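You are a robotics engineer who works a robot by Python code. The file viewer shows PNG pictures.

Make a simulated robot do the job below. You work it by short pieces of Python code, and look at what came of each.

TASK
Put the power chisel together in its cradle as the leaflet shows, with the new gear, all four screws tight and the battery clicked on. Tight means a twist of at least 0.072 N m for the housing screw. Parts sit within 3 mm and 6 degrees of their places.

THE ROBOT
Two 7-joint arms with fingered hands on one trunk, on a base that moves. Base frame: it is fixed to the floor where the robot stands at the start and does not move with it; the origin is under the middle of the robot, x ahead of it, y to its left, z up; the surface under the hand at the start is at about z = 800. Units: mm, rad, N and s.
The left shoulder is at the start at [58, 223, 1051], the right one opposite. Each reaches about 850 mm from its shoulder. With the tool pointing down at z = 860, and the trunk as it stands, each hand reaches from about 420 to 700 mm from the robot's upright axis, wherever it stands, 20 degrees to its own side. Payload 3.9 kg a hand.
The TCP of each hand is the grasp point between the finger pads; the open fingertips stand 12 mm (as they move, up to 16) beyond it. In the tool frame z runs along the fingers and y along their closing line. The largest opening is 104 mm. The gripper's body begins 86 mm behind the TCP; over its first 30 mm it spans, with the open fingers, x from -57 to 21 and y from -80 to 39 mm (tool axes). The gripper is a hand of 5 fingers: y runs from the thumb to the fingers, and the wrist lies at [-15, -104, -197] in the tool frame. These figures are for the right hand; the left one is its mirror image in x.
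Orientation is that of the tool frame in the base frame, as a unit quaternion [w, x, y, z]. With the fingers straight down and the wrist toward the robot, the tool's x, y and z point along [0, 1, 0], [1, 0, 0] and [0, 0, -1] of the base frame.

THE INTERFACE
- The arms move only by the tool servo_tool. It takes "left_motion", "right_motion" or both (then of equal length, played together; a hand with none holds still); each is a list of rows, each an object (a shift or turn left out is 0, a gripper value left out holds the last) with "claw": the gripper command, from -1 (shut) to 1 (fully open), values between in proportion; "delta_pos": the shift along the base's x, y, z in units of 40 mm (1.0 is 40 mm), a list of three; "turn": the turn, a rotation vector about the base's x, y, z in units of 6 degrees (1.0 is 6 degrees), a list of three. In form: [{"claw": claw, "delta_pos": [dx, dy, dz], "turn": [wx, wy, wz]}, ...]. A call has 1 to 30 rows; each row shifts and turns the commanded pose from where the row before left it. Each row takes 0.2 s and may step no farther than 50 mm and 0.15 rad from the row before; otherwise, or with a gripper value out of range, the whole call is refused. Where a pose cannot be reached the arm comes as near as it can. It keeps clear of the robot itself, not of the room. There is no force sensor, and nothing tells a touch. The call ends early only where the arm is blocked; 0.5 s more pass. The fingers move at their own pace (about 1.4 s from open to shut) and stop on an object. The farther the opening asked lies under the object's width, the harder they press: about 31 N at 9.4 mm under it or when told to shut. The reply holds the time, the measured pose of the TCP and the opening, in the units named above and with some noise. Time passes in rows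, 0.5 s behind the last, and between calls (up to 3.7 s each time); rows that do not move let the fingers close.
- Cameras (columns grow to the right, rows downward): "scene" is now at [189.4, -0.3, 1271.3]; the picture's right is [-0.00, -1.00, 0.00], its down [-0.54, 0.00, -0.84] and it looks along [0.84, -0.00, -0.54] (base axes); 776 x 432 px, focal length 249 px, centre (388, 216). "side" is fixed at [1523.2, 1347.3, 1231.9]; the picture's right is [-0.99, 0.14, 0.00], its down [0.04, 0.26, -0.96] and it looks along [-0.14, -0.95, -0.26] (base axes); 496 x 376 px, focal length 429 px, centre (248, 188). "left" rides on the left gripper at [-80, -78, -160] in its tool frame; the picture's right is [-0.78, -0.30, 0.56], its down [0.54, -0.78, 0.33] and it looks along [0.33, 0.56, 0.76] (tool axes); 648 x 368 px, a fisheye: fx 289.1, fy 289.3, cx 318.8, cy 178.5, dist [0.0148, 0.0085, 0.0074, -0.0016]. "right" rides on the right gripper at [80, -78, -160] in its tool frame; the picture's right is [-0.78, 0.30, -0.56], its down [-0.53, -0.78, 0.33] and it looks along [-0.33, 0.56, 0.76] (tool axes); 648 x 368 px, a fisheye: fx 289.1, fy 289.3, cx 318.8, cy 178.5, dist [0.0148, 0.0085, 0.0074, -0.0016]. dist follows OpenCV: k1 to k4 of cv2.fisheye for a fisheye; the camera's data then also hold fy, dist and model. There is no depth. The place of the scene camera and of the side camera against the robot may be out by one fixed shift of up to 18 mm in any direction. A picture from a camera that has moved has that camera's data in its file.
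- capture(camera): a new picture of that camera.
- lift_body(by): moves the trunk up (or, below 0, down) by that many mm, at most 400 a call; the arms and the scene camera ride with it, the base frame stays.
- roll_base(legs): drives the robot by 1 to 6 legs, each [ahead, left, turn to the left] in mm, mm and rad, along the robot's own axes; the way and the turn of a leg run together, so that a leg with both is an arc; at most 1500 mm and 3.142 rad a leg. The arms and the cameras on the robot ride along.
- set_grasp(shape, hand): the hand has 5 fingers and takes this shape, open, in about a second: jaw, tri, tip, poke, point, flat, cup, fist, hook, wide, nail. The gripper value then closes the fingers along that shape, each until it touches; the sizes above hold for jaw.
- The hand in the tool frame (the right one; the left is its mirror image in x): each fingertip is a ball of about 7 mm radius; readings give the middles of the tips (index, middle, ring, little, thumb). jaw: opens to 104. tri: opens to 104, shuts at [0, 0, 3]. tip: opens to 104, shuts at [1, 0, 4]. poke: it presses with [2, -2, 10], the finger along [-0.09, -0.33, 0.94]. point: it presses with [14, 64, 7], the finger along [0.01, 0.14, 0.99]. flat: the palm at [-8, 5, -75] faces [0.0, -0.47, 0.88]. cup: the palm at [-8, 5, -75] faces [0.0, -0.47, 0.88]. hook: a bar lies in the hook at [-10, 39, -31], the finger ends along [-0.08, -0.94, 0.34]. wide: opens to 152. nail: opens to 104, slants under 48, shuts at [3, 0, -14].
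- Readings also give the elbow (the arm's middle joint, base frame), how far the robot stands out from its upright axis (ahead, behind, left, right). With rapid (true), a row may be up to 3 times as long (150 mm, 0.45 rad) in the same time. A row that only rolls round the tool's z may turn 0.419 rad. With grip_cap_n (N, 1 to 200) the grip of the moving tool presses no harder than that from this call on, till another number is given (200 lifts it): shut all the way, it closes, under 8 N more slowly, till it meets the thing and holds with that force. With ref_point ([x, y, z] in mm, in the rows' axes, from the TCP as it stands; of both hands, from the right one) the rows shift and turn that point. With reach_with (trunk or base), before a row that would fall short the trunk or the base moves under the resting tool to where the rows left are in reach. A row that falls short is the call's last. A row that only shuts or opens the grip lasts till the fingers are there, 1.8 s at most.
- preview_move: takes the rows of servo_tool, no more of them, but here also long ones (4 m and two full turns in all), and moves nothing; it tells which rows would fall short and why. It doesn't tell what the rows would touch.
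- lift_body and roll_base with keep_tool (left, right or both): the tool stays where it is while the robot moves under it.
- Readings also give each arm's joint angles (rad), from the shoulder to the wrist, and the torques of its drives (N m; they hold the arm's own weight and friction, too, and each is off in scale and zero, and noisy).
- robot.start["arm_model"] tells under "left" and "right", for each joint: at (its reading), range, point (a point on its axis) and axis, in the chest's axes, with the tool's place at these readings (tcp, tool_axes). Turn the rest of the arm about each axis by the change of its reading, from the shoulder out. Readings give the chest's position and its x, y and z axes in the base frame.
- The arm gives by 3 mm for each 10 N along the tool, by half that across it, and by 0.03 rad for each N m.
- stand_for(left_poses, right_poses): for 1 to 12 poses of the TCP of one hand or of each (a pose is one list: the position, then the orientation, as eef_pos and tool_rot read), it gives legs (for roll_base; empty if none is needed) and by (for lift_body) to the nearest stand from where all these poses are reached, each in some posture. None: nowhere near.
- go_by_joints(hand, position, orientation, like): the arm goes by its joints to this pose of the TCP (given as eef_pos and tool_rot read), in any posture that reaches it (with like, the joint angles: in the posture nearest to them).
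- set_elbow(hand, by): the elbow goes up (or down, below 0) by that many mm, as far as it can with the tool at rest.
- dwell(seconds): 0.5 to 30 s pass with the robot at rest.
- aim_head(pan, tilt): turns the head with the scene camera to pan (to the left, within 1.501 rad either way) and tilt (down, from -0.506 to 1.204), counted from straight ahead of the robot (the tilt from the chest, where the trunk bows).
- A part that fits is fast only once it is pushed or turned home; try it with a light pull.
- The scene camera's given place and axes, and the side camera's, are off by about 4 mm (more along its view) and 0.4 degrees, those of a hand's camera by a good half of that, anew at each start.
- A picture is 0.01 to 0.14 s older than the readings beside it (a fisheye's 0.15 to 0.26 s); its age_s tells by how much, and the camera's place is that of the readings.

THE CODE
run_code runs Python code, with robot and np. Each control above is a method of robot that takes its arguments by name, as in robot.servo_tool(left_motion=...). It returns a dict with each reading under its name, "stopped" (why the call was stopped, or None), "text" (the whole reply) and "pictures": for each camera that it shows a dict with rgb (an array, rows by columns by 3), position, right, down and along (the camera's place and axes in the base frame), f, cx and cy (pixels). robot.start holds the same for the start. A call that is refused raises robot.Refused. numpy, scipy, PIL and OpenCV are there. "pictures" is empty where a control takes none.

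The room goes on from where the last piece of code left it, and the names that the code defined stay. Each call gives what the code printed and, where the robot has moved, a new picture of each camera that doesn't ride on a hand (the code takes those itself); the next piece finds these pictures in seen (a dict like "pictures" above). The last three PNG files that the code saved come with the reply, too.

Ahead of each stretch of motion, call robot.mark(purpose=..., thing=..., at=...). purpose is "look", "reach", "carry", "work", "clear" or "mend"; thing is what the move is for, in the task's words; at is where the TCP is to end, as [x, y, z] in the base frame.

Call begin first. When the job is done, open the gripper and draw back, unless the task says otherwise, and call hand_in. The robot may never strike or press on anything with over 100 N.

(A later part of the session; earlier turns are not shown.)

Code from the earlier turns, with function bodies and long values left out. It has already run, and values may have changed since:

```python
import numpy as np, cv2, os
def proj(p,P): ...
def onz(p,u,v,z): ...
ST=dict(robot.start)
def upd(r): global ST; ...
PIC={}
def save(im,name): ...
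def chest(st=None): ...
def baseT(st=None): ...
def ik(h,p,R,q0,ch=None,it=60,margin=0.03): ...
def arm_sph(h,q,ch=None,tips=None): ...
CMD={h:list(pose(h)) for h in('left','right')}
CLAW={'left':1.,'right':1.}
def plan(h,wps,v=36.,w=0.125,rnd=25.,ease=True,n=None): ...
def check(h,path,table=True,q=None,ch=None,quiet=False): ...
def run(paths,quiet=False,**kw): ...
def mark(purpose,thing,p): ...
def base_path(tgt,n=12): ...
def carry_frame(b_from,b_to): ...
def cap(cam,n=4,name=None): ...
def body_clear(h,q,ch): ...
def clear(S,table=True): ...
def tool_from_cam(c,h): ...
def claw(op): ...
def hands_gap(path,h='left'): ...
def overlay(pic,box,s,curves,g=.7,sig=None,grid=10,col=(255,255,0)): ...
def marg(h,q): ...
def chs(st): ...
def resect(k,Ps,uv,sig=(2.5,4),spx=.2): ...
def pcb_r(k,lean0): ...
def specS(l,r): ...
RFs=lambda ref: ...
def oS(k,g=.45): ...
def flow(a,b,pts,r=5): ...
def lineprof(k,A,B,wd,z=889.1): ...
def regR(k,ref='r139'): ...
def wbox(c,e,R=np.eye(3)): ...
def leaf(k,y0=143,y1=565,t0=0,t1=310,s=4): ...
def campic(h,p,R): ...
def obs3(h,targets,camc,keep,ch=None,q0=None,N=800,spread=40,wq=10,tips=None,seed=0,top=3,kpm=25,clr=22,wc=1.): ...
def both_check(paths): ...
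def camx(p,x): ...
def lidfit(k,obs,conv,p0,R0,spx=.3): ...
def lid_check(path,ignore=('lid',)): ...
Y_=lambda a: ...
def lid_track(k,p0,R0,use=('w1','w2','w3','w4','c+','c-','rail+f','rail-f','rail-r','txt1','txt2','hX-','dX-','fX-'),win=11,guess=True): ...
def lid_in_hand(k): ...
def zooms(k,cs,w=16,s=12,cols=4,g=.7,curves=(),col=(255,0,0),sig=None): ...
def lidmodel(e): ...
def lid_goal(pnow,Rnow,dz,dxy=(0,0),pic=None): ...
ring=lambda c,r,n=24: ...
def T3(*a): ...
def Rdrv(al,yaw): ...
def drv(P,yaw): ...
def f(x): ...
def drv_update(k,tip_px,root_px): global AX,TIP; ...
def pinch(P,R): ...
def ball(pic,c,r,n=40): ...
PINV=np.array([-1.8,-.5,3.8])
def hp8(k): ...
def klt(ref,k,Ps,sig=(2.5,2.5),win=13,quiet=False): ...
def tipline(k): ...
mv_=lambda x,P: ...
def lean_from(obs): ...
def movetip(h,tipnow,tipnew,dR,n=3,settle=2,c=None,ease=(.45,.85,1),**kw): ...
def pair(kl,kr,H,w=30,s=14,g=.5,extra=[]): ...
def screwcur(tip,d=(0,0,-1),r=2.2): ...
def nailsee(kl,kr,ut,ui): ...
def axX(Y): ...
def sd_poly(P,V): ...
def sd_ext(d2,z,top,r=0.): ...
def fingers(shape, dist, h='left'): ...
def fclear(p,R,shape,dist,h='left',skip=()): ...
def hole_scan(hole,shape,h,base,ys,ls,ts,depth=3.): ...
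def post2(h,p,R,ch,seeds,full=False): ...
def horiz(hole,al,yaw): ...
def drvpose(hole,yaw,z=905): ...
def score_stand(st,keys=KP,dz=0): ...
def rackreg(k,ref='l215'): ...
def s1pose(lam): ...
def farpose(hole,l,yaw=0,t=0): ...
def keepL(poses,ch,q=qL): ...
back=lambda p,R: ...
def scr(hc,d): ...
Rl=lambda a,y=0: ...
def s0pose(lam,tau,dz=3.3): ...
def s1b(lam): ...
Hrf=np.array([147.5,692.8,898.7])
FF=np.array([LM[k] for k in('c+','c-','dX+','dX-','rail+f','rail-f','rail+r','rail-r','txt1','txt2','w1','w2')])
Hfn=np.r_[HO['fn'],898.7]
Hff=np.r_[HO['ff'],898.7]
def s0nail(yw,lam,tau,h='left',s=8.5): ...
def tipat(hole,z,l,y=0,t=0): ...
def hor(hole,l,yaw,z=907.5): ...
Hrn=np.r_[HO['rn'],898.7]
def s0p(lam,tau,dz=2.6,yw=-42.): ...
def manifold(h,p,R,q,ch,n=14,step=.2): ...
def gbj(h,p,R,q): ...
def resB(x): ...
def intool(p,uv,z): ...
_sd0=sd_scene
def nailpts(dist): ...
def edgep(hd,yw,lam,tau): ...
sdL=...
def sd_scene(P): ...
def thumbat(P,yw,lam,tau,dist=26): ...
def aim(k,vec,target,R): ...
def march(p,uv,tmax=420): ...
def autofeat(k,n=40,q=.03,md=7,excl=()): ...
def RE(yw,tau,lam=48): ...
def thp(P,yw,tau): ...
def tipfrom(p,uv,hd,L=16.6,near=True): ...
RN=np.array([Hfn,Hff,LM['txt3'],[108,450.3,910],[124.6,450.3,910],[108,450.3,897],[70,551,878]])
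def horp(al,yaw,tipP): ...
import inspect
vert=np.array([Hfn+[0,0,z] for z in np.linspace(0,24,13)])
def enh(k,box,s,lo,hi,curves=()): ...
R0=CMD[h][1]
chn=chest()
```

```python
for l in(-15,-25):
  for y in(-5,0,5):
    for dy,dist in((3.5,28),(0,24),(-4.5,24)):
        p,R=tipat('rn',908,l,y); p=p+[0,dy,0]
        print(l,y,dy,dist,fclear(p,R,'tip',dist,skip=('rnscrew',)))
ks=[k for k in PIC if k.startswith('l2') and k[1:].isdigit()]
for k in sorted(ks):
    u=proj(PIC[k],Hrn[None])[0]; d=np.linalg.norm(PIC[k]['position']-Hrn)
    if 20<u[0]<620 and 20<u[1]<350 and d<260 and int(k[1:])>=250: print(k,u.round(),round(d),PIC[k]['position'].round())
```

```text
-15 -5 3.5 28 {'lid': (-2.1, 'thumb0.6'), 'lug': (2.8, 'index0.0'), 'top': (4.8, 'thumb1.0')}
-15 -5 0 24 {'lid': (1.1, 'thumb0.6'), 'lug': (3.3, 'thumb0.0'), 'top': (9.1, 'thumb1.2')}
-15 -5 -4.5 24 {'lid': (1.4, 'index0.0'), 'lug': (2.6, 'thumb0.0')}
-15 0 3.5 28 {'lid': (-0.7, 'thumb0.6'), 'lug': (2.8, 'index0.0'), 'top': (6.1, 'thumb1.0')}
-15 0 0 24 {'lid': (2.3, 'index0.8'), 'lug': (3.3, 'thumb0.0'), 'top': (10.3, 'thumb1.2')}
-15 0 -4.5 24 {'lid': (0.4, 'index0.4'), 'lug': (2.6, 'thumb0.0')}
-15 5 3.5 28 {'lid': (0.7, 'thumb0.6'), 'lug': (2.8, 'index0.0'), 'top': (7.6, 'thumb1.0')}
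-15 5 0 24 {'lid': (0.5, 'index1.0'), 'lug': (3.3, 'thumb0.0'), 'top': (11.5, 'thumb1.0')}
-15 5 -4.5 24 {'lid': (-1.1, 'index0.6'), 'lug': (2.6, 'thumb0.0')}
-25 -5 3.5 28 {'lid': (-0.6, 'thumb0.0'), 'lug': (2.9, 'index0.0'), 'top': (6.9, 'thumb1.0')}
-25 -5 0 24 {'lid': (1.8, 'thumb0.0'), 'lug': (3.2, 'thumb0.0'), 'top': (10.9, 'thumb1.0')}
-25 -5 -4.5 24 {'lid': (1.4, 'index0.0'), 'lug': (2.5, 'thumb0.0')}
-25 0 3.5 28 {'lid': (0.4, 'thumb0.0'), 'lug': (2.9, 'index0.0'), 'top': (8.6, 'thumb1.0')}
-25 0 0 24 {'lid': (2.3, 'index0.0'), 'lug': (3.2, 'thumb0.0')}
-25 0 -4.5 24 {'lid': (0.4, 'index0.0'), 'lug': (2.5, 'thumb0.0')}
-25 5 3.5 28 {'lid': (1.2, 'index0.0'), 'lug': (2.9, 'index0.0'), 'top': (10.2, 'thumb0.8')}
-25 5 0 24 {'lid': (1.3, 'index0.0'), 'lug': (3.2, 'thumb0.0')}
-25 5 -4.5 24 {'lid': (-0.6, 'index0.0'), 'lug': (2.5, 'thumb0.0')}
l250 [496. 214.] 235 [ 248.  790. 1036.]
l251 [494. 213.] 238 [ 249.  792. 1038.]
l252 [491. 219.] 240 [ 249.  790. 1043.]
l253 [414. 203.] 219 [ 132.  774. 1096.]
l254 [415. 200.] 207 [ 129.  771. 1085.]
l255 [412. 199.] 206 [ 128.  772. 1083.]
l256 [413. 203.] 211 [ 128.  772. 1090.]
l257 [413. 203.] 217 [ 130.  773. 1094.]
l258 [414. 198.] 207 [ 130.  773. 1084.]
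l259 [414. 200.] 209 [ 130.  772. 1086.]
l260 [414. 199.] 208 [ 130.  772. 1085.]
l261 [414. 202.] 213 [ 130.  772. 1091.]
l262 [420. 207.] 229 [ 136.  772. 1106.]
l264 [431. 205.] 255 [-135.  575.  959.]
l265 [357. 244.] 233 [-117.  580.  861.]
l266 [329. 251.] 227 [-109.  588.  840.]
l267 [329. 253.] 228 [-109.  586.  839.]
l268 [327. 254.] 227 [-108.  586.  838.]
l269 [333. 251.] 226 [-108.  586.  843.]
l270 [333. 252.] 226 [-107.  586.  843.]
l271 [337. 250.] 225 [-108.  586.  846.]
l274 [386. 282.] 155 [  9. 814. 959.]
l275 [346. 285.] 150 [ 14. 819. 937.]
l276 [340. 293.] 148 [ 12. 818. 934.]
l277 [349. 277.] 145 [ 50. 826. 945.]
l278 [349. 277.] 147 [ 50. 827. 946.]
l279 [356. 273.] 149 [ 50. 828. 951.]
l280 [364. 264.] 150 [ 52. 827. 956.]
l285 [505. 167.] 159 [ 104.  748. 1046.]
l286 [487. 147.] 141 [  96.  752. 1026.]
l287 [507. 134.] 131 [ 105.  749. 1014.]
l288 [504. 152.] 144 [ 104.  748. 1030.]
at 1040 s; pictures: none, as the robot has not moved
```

```python
h='left'
p=CMD[h][0].copy()
ph,Rt_=tipat('rn',908.5,-20,0)
wps=[(p+[-3,0.5,14],R0,None,8),(p+[-10,15,70],R0,None,25),(np.array([70,640,990.]),None,None),(ph+[-8,4,55],Rt_,None)]
wps=[(p+[-3,0.5,14],R0,None,8),(p+[-10,15,70],R0,None,25),(ph+[-8,4,62],Rt_,None)]
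path=plan(h,wps)
q=check(h,path)
qq=np.array(ST['left_joint angles'])
for i,(pp,RR,c) in enumerate(path):
    qq,e1,e2=ik(h,pp,RR,qq)
    if i%2==0: print(i,pp.round(),np.degrees(qq).round(),round(marg(h,qq)),fclear(pp,RR,'nail',29))
print(hands_gap(path,h))
```

```text
left 16 rows; ik err 0.0 q [ 46.  59. -43. 115.  82. -64. -45.] {'cradle': (5.0, 2, 0), 'works': (-8.0, 0, 0), 'btn': (59.0, 0, 14), 'table': (30.0, 3, 0)}
0 [ 98. 494. 910.] [ 18.  19. -60. 104. -57. -43.  -8.] 40 {'lid': (3.5, 'thumb1.0'), 'lug': (3.1, 'thumb0.0')}
2 [ 94. 497. 931.] [ 19.  19. -60. 108. -53. -45. -12.] 36 {'lid': (7.9, 'thumb0.8')}
4 [ 89. 510. 971.] [ 21.  22. -59. 117. -43. -50. -19.] 27 {}
6 [ 86. 543. 977.] [ 25.  30. -56. 126. -20. -56. -24.] 18 {}
8 [ 84. 580. 977.] [ 30.  38. -51. 130.   5. -60. -25.] 14 {}
10 [ 81. 617. 976.] [ 36.  48. -47. 130.  31. -59. -27.] 14 {}
12 [ 79. 655. 975.] [ 42.  55. -45. 125.  57. -58. -33.] 19 {}
14 [ 77. 689. 975.] [ 45.  59. -44. 117.  79. -62. -43.] 27 {}
139
at 1040 s; pictures: none, as the robot has not moved
```

```python
mark('clear','housing screw',path[4][0])
run({h:path[:5]},quiet=True) if False else None
mark('mend','leaning housing screw',path[-1][0])
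run({h:path+[path[-1]]})
upd(robot.set_grasp(shape='tip',hand='left')); CLAW[h]=1
cap('left',3,'l295'); cap('right',3,'r295')
try: klt('l253','l295',FF)
except Exception as e: print(e)
klt('r290','r295',RN)
A=overlay(PIC['r295'],(20,55,85,120),12,[vert,ring(Hfn,2.65,16)],g=.6)
u=proj(PIC['l295'],Hrn[None])[0]
B=overlay(PIC['l295'],(int(u[0])-32,int(u[1])-32,int(u[0])+33,int(u[1])+33),12,[ring(Hrn,2.65,16)]+scr((85.2,695.7,907.9),(-2.2,-5.2,-16.9)),g=.6)
save(np.hstack([A,B]),'a.png')
```

```text
left at [ 77.3 695.6 974.1] rot [ 15.7 -15.8 -89. ] err [ 1.2 -0.1 -0.6] [-0.06, -0.02, -0.04] open 13.3 q [ 45.  60. -43. 116.  82. -63. -45.] elbow [-173. 1026. 1099.] t 1044.6
klt l295 1 of 12 med 0.0 [-0.1  0.6 -0.5  0.2  0.1  0.1] sd [1.7 1.3 1.7]
klt r295 4 of 7 med 0.04 [-1.6 -3.7 -0.1 -0.9  0.2  0. ] sd [0.3 0.8 0.7]
at 1049 s; pictures: scene, side, a.png
```

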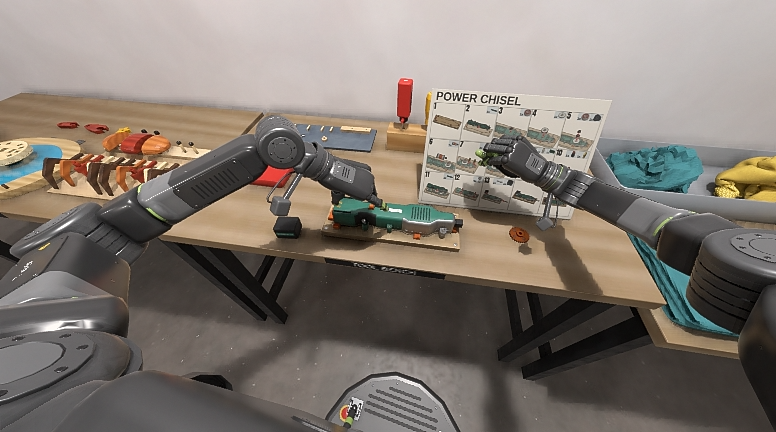

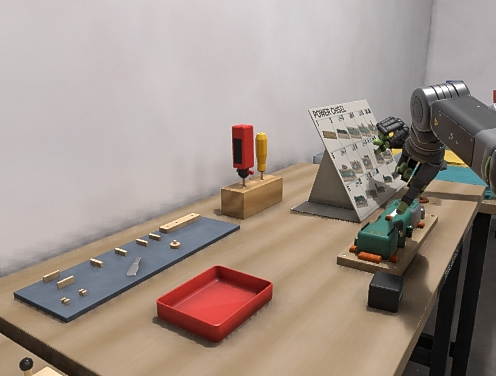

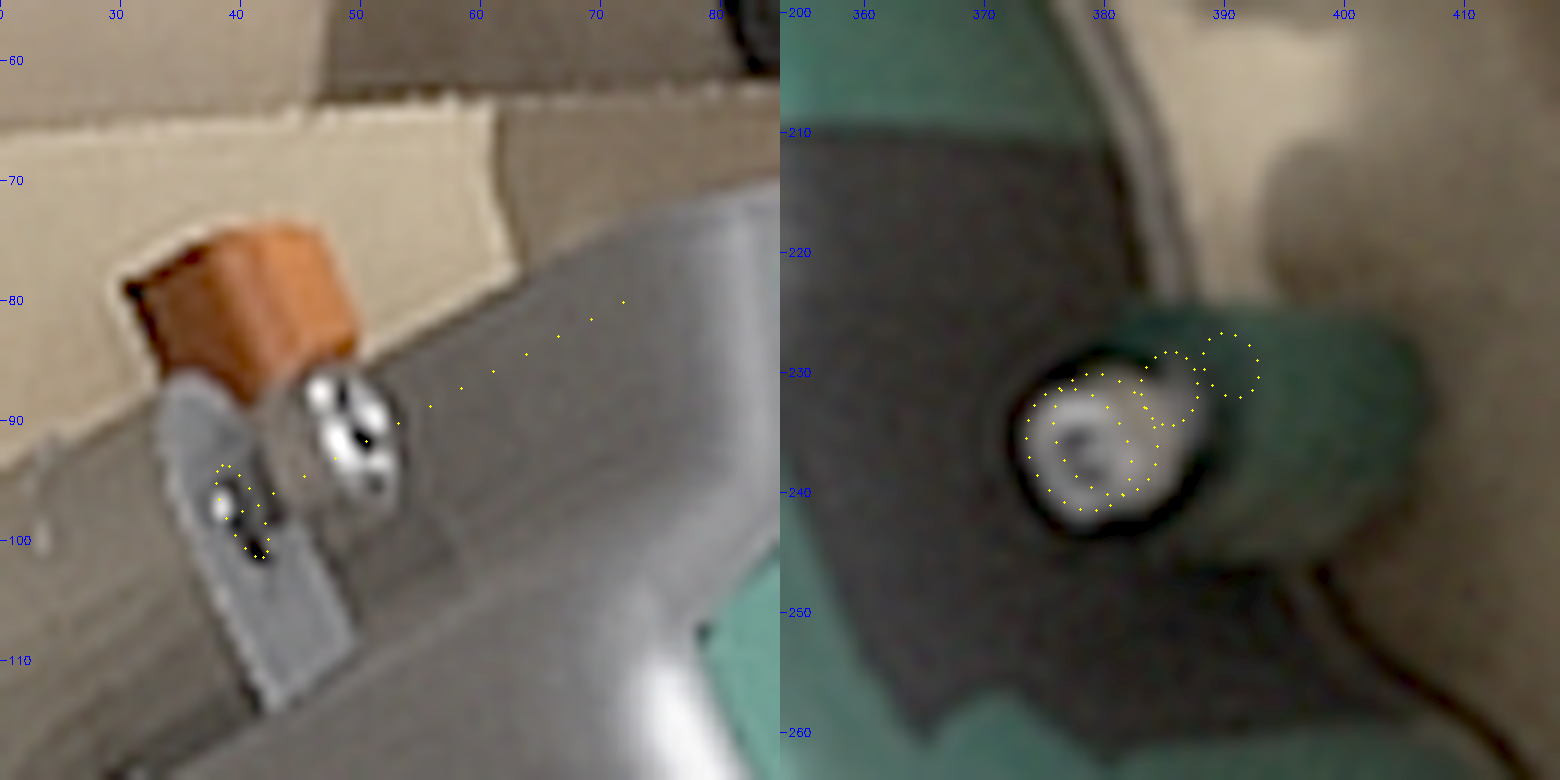

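```python
print(np.array(FF).round(1))
im=overlay(PIC['l295'],(200,60,520,368),4,[np.array(FF)],g=.7,grid=20)
save(im,'a.png')
im=overlay(PIC['l280'],(200,60,520,368),4,[np.array(FF)],g=.7,grid=20)
save(im,'b.png')
```

```text
[[108.  764.1 923.4]
 [122.  764.2 923.6]
 [ 82.9 629.3 898.7]
 [152.7 749.4 898.8]
 [ 90.7 727.6 927.8]
 [139.7 728.1 927.7]
 [ 90.1 771.2 928.2]
 [139.7 771.6 928. ]
 [110.9 656.  924.1]
 [121.1 656.  924.1]
 [109.4 687.6 923.8]
 [121.7 687.7 923.8]]
at 1049 s; pictures: a.png, b.png
```

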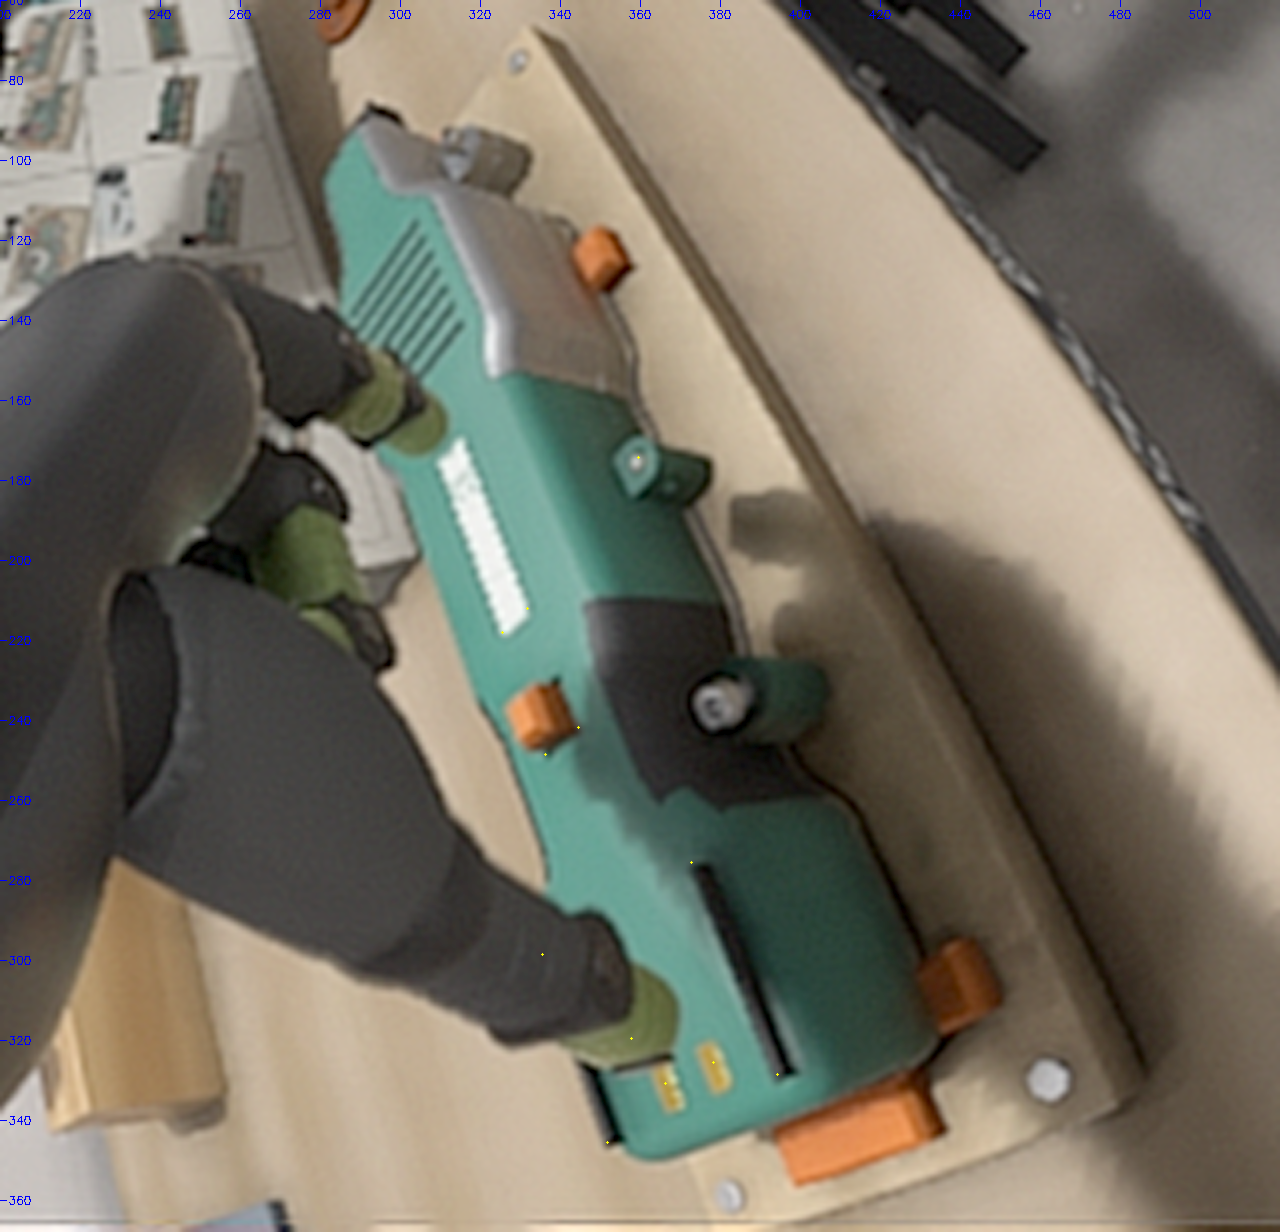

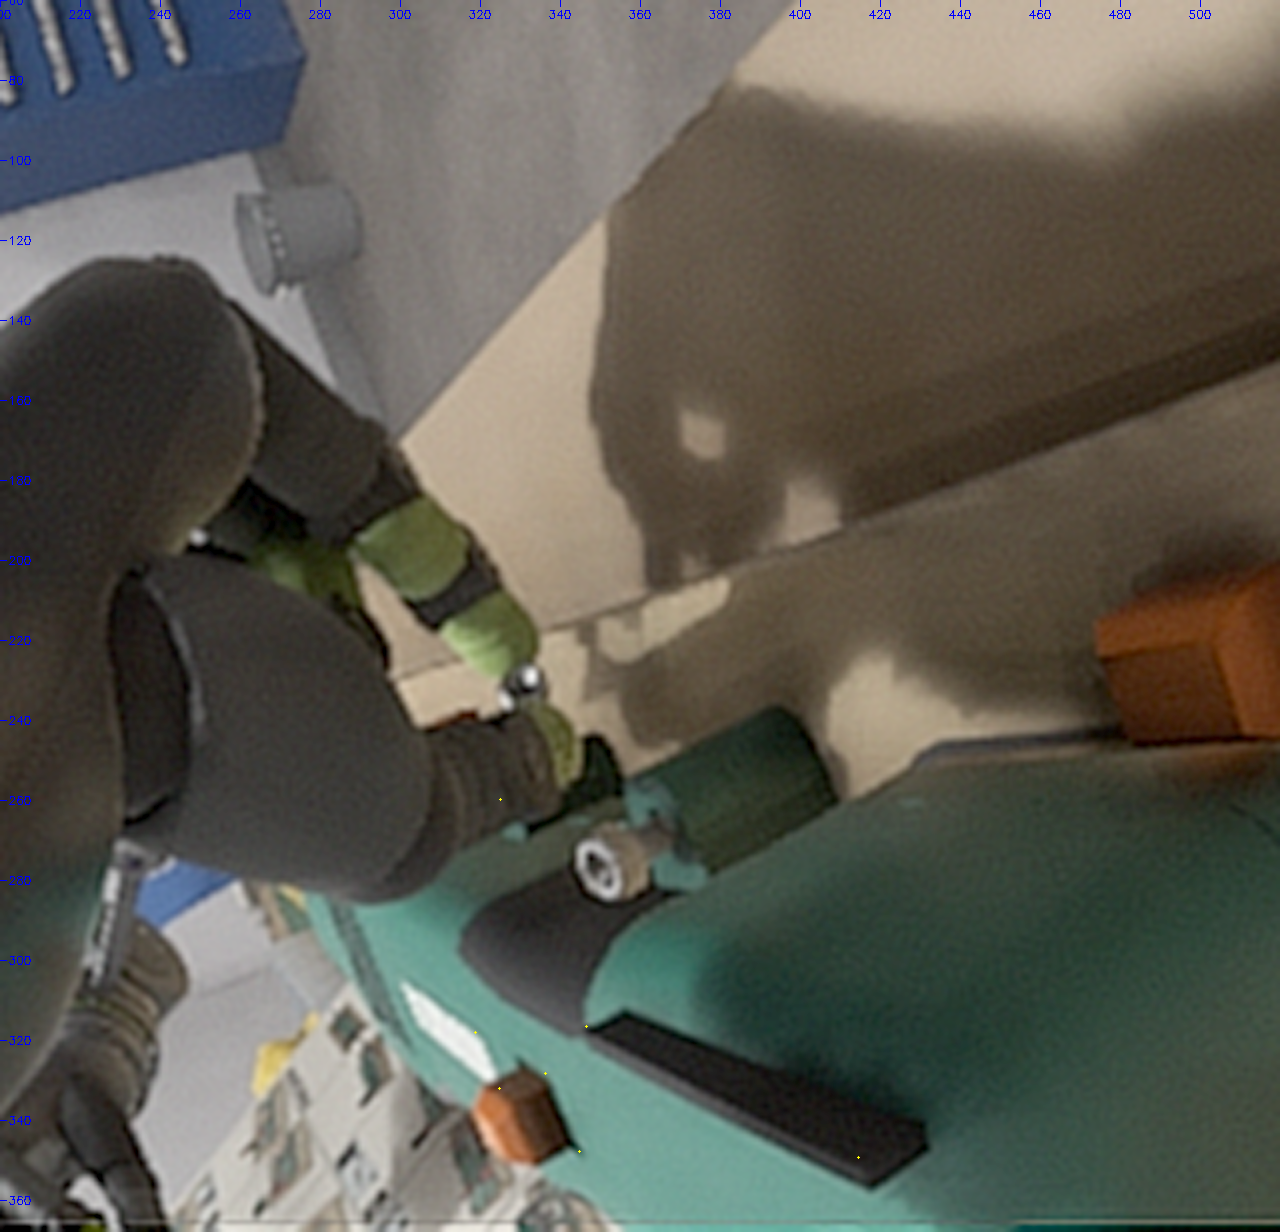

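```python
Ps=np.array(FF)[[0,1,2,8,9,4,6]]
uv=proj(PIC['l295'],Ps); print(uv.round(1))
z=zooms('l295',list(uv)+[proj(PIC['l295'],Hrn[None])[0]],w=12,s=16,cols=4,curves=[Ps])
print(type(z),len(z))
save(z[0] if isinstance(z,(tuple,list)) else z,'a.png')
```

```text
[[378.4 325.7]
 [366.4 330.8]
 [359.6 174.4]
 [331.8 212.2]
 [325.7 218.2]
 [372.9 275.6]
 [394.3 328.6]]
<class 'tuple'> 2
at 1049 s; pictures: a.png
```

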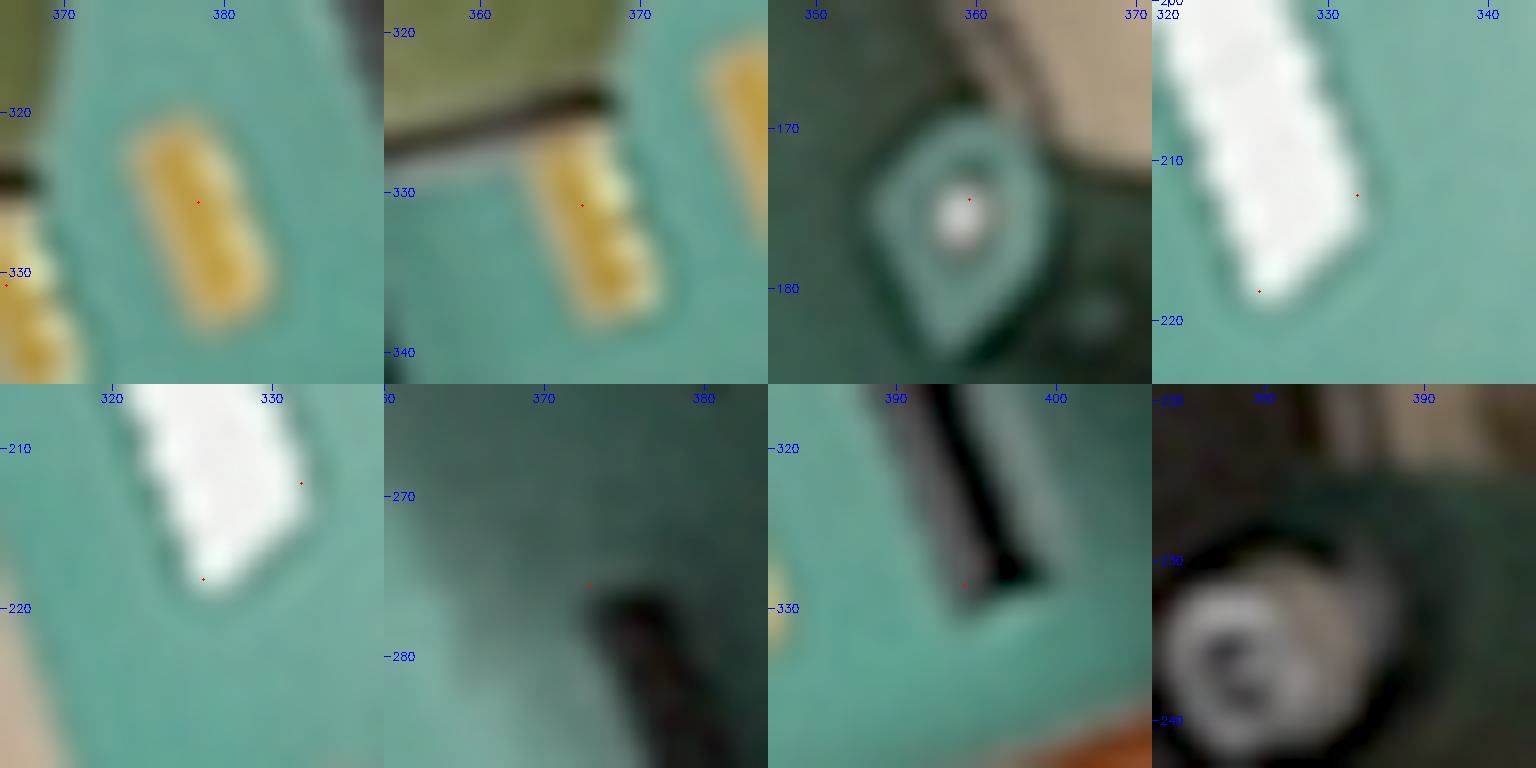

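```python
resect('l295',Ps,[(378.5,327.0),(366.8,332.0),(359.0,175.5),(332.3,214.0),(325.8,219.4),(373.3,277),(394.6,330.2)],spx=.4)
print('head top',onz(PIC['l295'],378.3,237,909.5))
tg=np.array([83.7,695.2,923.])
c=aim('l295',PINV,tg,Rt_); print(c,CMD[h][0])
print(fclear(tg-Rt_@PINV,Rt_,'tip',29))
path=plan(h,[(CMD[h][0]+(c-CMD[h][0])*.3+[-1,0,0],Rt_,claw(45),6),(c+[-1,0,12],Rt_,claw(15),9),(c,Rt_,claw(15),6)])
print(len(path)); check(h,path)
for i,(pp,RR,cc) in enumerate(path): print(i,pp.round(),round((cc+1)*52),fclear(pp,RR,'tip',(cc+1)*52+14+20))
```

```text
resect [-0.5 -1.1  0.2  1.2 -0.2 -1.1] [[0.2, 0.0], [-0.1, 0.1], [0.7, 0.2], [-0.3, -0.4], [0.0, 0.1], [-0.2, 0.0], [-0.0, -0.2]]
head top [ 84.7 695.7 909.5]
[ 83.4 695.  927.9] [ 76.1 695.7 974.7]
{'lid': (0.5, 'thumb0.0'), 'top': (9.7, 'thumb0.4'), 'rnscrew': (8.6, 'thumb0.0')}
9
left 9 rows; ik err 0.0 q [ 41.  58. -45. 112.  79. -59. -48.] {'cradle': (26.0, 0, 8), 'works': (-8.0, 0, 7), 'btn': (35.0, 0, 6), 'table': (58.0, 0, 8)}
0 [ 76. 696. 973.] 96 {}
1 [ 77. 696. 968.] 77 {}
2 [ 77. 696. 963.] 55 {}
3 [ 79. 695. 956.] 38 {}
4 [ 80. 695. 948.] 26 {'top': (11.2, 'thumb0.0')}
5 [ 82. 695. 940.] 18 {'lid': (6.3, 'thumb0.0'), 'top': (5.6, 'thumb0.0')}
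6 [ 83. 695. 934.] 15 {'lid': (0.8, 'thumb0.0'), 'top': (3.0, 'thumb0.0')}
7 [ 83. 695. 930.] 15 {'lid': (-3.1, 'thumb0.0'), 'top': (2.3, 'thumb0.0')}
8 [ 83. 695. 928.] 15 {'lid': (-4.4, 'thumb0.0'), 'top': (2.0, 'thumb0.2')}
at 1049 s; pictures: none, as the robot has not moved
```

```python
c=c+[-1.2,0,0]
path=plan(h,[(CMD[h][0]+(c-CMD[h][0])*.3+[-1,0,0],Rt_,claw(40),6),(c+[-1,0,14],Rt_,claw(15),9),(c,Rt_,claw(15),6)])
mark('mend','leaning housing screw',c)
run({h:path+[path[-1]]*2})
cap('left',4,'l296')
FF2=np.array([[108,764.1,923.4],[122,764.2,923.6],[82.9,629.3,898.7],[110.9,656,924.1],[121.1,656,924.1],[90.7,727.6,927.8],[90.1,771.2,928.2],[109.4,687.6,923.8]])
klt('l295','l296',FF2)
pt,Rt=tool_from_cam(PIC['l296'],'left'); print('pinch',pt+Rt@PINV, ST['left_fingertips'])
save(overlay(PIC['l296'],(290,180,410,300),9,[FF2,ring(Hrn,2.65,16)]+scr((84.6,695.4,907.9),(-2.2,-5.2,-16.9))+tipline('l296'),g=.6),'a.png')
```

```text
left at [ 82.1 697.  927.5] rot [ 15.7 -15.8 -89. ] err [-0.1  2.  -0.4] [-0.06, -0.02, -0.04] open 15.4 q [ 41.  58. -45. 113.  79. -58. -48.] elbow [-178. 1021. 1080.] t 1052.7
klt l296 4 of 8 med 0.31 [ 0.3 -0.7 -1.8 -1.6  0.2  1.1] sd [0.6 0.7 0.5]
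pinch [ 82.5 694.3 921.9] [[-1.2, 14.5, 4.1], [9.3, -4.0, -47.7], [24.8, -6.8, -55.5], [35.7, -8.1, -61.5], [0.1, -14.9, 3.0]]
at 1055 s; pictures: scene, side, a.png
```

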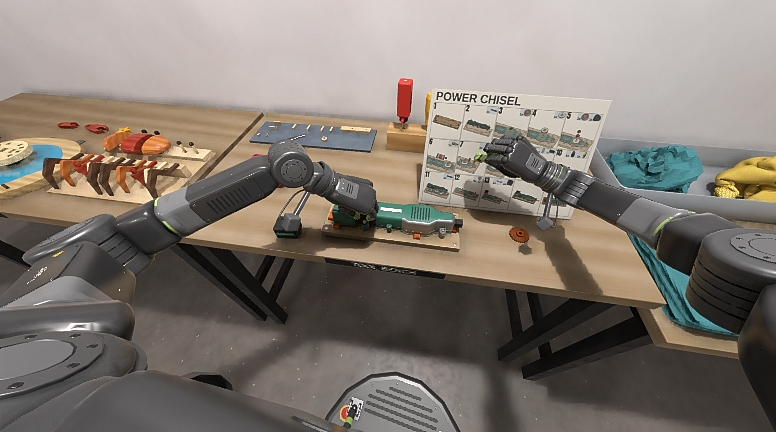

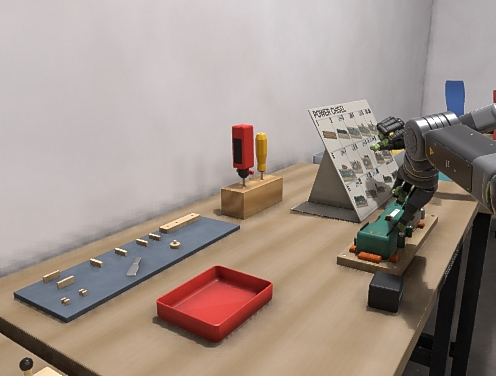

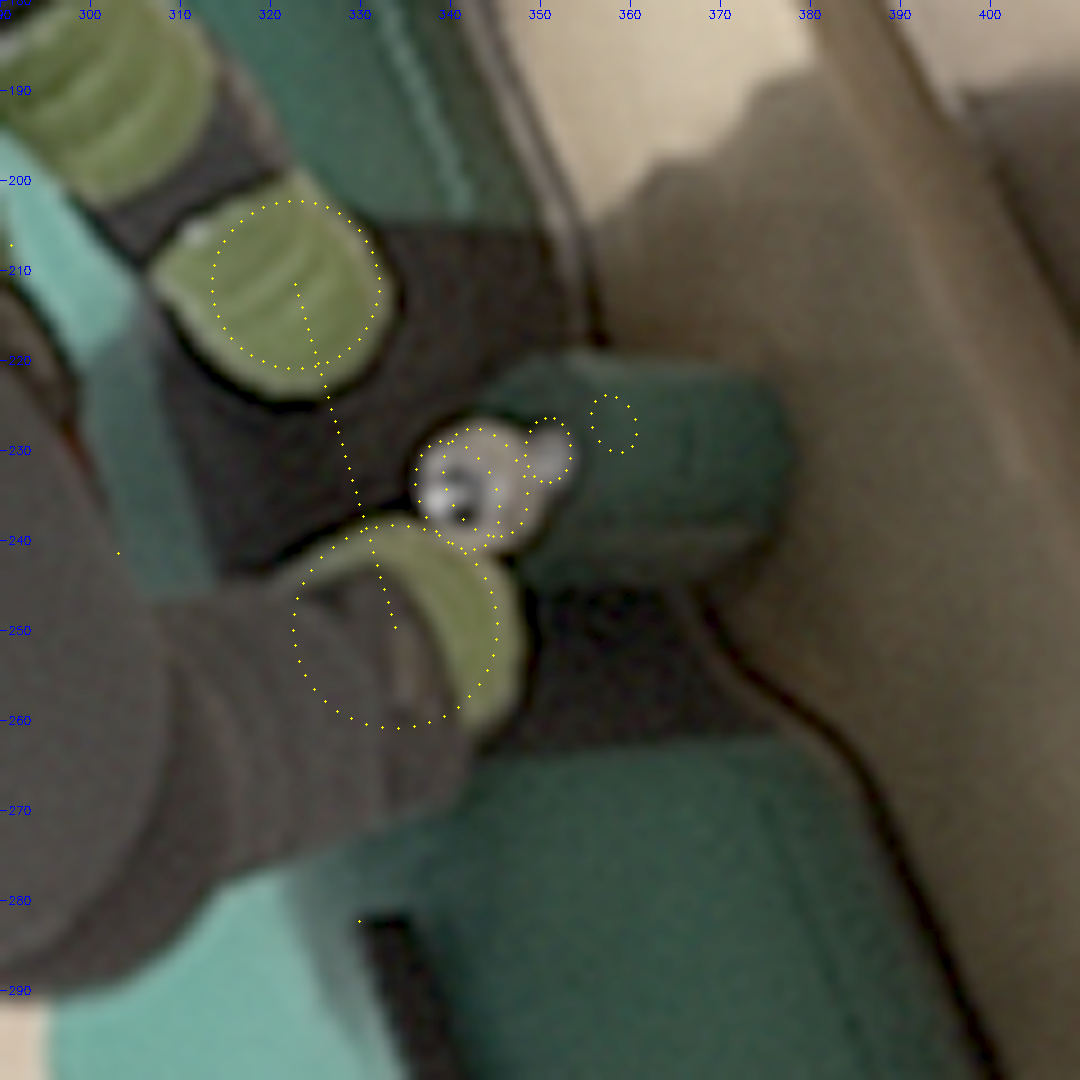

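```python
c1=aim('l296',PINV,np.array([83.6,695.0,908.3]),Rt_); print(c1)
c0=CMD[h][0].copy()
c2=c1+[0,-4.2,0]
pth=[(c0+(c1-c0)*np.array([a,a,b]),Rt_,claw(15)) for a,b in((.1,.2),(.4,.5),(.8,.8),(1,1),(1,1))]
pth+=[(c1+(c2-c1)*a,Rt_,claw(15-4*a)) for a in(.25,.5,.75,1,1,1)]
mark('mend','leaning housing screw',c2)
run({h:pth},grip_cap_n=2)
cap('left',4,'l297'); klt('l296','l297',FF2)
pt,Rt=tool_from_cam(PIC['l297'],'left'); print('pinch',pt+Rt@PINV, ST['left_fingertips'])
save(overlay(PIC['l297'],(290,180,390,280),10,[FF2,ring(Hrn,2.65,16)]+scr((83.7,692.2,905),(0,0,-16.9))+tipline('l297'),g=.6),'a.png')
```

```text
[ 83.3 695.7 914.3]
left at [ 83.  692.9 914.7] rot [ 15.7 -15.8 -89. ] err [-0.3  1.4  0.4] [-0.06, -0.02, -0.04] open 12.9 q [ 39.  57. -46. 112.  78. -57. -49.] elbow [-178. 1020. 1073.] t 1058.5
klt l297 5 of 8 med 0.11 [ 1.5 -1.  -1.7 -0.7  0.7  0.4] sd [0.5 0.5 0.5]
pinch [ 84.  690.3 907.9] [[-1.0, 11.4, 2.7], [8.9, -4.0, -49.0], [25.5, -6.7, -57.1], [36.2, -8.6, -63.0], [-0.3, -12.5, 2.1]]
at 1061 s; pictures: scene, side, a.png
```

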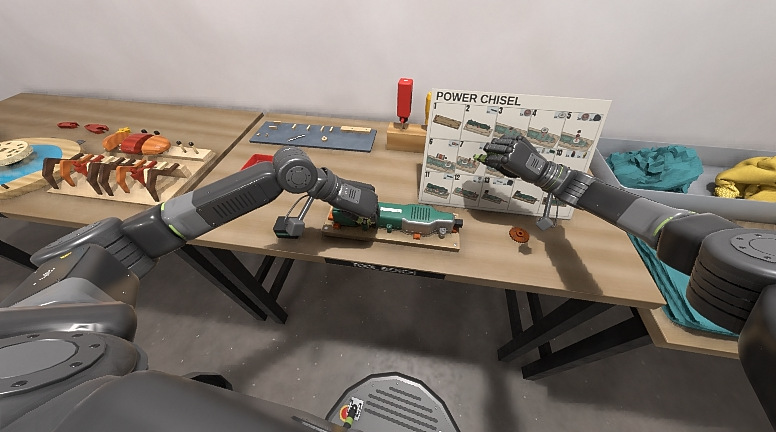

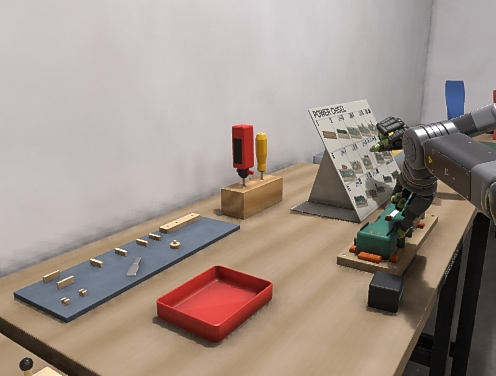

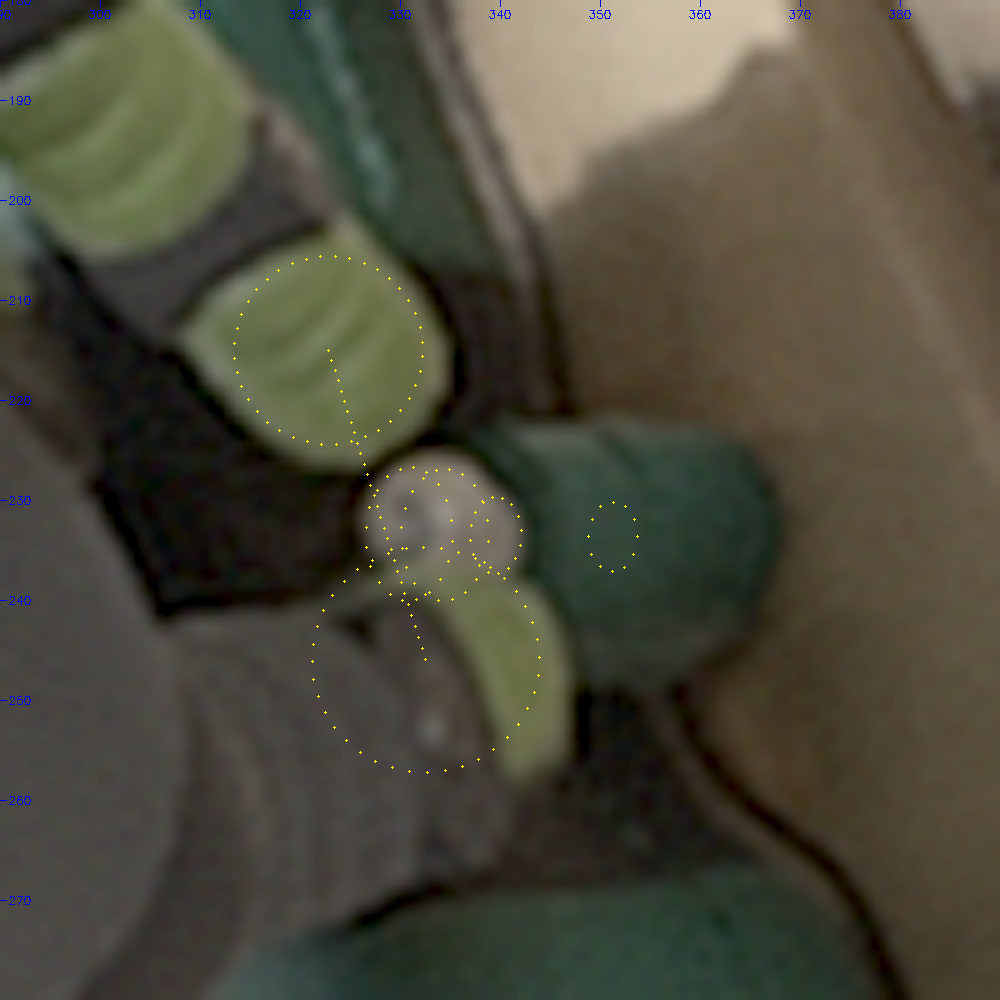

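```python
c0=CMD[h][0].copy()
pth=[(c0+[0,1.2,0],Rt_,claw(15)),(c0+[-.3,2,2],Rt_,claw(15)),(c0+[-1,2,8],Rt_,claw(15)),(c0+[-2,2,16],Rt_,claw(15)),(c0+[-3,2,24],Rt_,claw(15)),(c0+[-3,2,24],Rt_,claw(15))]
mark('clear','housing screw',pth[-1][0])
run({h:pth},grip_cap_n=40)
cap('left',4,'l298'); klt('l296','l298',FF2)
pt,Rt=tool_from_cam(PIC['l298'],'left'); print('pinch',pt+Rt@PINV)
save(np.hstack([overlay(PIC['l298'],(320,200,390,270),12,[ring(Hrn,2.65,16)]+scr((83.7,692.2,905),(0,0,-16.9)),g=.6),overlay(PIC['l298'],(320,200,390,270),12,[],g=.6)]),'a.png')
```

```text
left at [ 78.8 695.4 937.5] rot [ 15.7 -15.9 -89. ] err [-1.4  1.9 -0.8] [-0.13, -0.16, -0.06] open 11.1 q [ 41.  58. -44. 114.  79. -60. -47.] elbow [-175. 1026. 1084.] t 1063.0
klt l298 5 of 8 med 0.07 [-0.2 -1.1 -2.3 -2.7  0.1  0.9] sd [0.6 0.8 0.5]
pinch [ 80.7 692.6 932. ]
at 1065 s; pictures: scene, side, a.png
```

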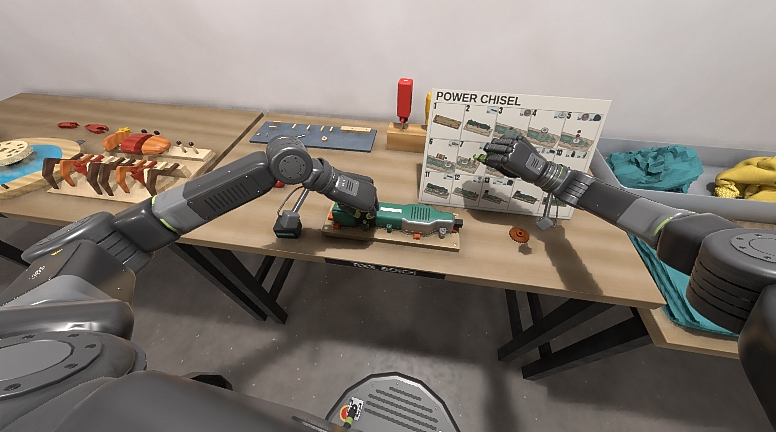

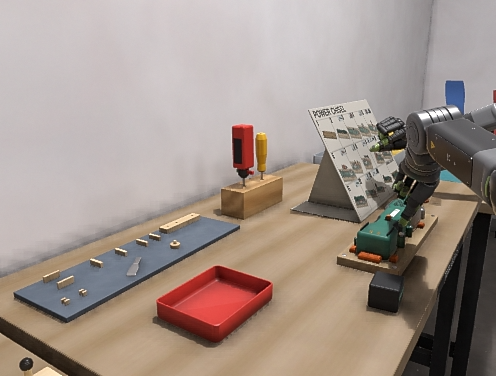

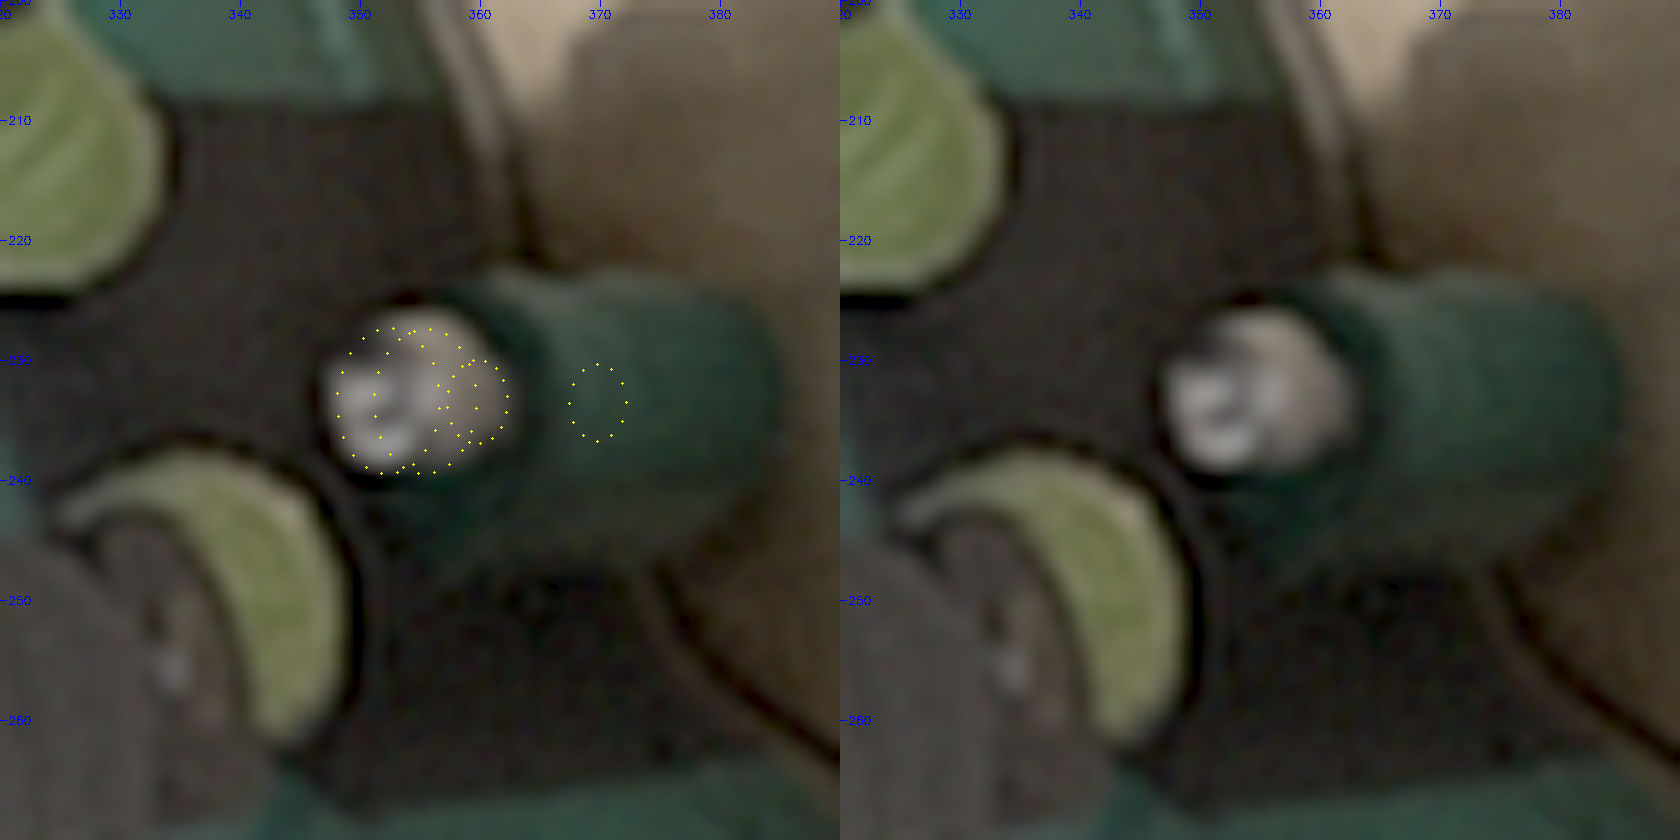

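```python
tgt=(-221,762,-38)
leg,bp=base_path(tgt); c,C=chest(); b=baseT()
q=np.array(ST['right_joint angles']); pr,Rr=CMD['right']
for i,bb in enumerate(bp):
    R,t=carry_frame(b,bb); ch=(R@c+t,R@C)
    q,e1,e2=ik('right',pr,Rr,q,ch)
    print(i,np.round(bb),np.degrees(q).round(),round(marg('right',q)),round(e1,1),round(body_clear('right',q,ch)),{k:v for k,v in clear(arm_sph('right',q,ch)).items() if v[0]<50})
print(leg)
```

```text
0 [-386.  551.   -8.] [  78.   21. -111.   40. -143.  -71. -155.] 17 0.0 230 {'leaf': (33.0, 16)}
1 [-377.  571.  -11.] [  78.   19. -112.   37. -144.  -75. -153.] 19 0.0 227 {'leaf': (33.0, 16)}
2 [-366.  591.  -13.] [  78.   17. -112.   34. -145.  -78. -151.] 19 0.0 223 {'leaf': (33.0, 16)}
3 [-355.  611.  -16.] [  78.   15. -113.   30. -146.  -81. -150.] 18 0.0 219 {'leaf': (33.0, 16)}
4 [-343.  630.  -18.] [  77.   13. -113.   26. -146.  -85. -148.] 18 0.0 215 {'leaf': (33.0, 16)}
5 [-331.  649.  -21.] [  76.   10. -113.   21. -147.  -89. -146.] 17 0.0 210 {'leaf': (33.0, 16)}
6 [-317.  667.  -23.] [  75.    6. -113.   12. -147.  -94. -143.] 10 0.0 201 {'leaf': (33.0, 16)}
7 [-303.  685.  -26.] [  75.    5. -114.   12. -147.  -96. -142.] 10 5.4 200 {'leaf': (35.0, 16)}
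8 [-288.  702.  -28.] [  76.    8. -114.   19. -148.  -95. -144.] 16 6.1 206 {'leaf': (38.0, 16)}
9 [-272.  718.  -31.] [  77.    8. -115.   21. -148.  -96. -144.] 16 9.2 208 {'leaf': (41.0, 16)}
10 [-256.  733.  -33.] [  77.    8. -116.   21. -148.  -97. -144.] 16 11.8 207 {'leaf': (43.0, 16)}
11 [-239.  748.  -36.] [  77.    7. -117.   21. -148.  -99. -144.] 16 14.3 207 {'leaf': (45.0, 16)}
12 [-221.  762.  -38.] [  78.    7. -118.   21. -148. -101. -144.] 14 16.6 206 {'leaf': (46.0, 16)}
[69.6898603692283, 261.9833475249529, -0.522008730847458]
at 1065 s; pictures: none, as the robot has not moved
```

```python
st=PIC['r247']['st']
print([k for k in st.keys()])
print(np.degrees(st['right_joint angles']).round(), st.get('chest position'), PIC['r247']['position'], PIC['r247']['along'])
print(chest(), chs(tgt))
print(tool_from_cam(PIC['r247'],'right'))
im=overlay(PIC['r247'],(0,0,648,368),2,[np.array([Hfn,Hff,Hrn,Hrf])],g=.7,grid=50,col=(255,0,0)); save(im,'a.png')
```

```text
['stopped', 'text', 'time', 'left_eef_pos', 'left_tool_rot', 'left_opening', 'left_shape', 'left_fingertips', 'left_joint angles', 'left_joint torques', 'left_elbow', 'right_eef_pos', 'right_tool_rot', 'right_opening', 'right_shape', 'right_fingertips', 'right_joint angles', 'right_joint torques', 'right_elbow', 'trunk travel left (down, up)', 'robot x, y, heading', 'stands out', 'chest position', 'chest axes', 'head pan, tilt', 'pictures', "right joints allow a turn about the tool's z of", 'cut short', "left joints allow a turn about the tool's z of", 'taken']
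[  76.   10. -113.   30. -150.  -98. -132.] [922.0, 887.1, 1215.7] [ 66.6 331.9 982.8] [0.6 0.7 0.4]
(array([-409.9,  557.9, 1214.2]), array([[ 1. ,  0.1,  0. ],
       [-0.1,  1. , -0. ],
       [-0. , -0. ,  1. ]])) (array([-238.2,  780.3, 1214.2]), array([[ 0.8,  0.6,  0. ],
       [-0.6,  0.8, -0. ],
       [-0. , -0. ,  1. ]]))
(array([ 196.9,  469.7, 1025.9]), array([[-0.9, -0.1,  0.4],
       [ 0.4,  0.4,  0.8],
       [-0.3,  0.9, -0.3]]))
at 1065 s; pictures: a.png
```

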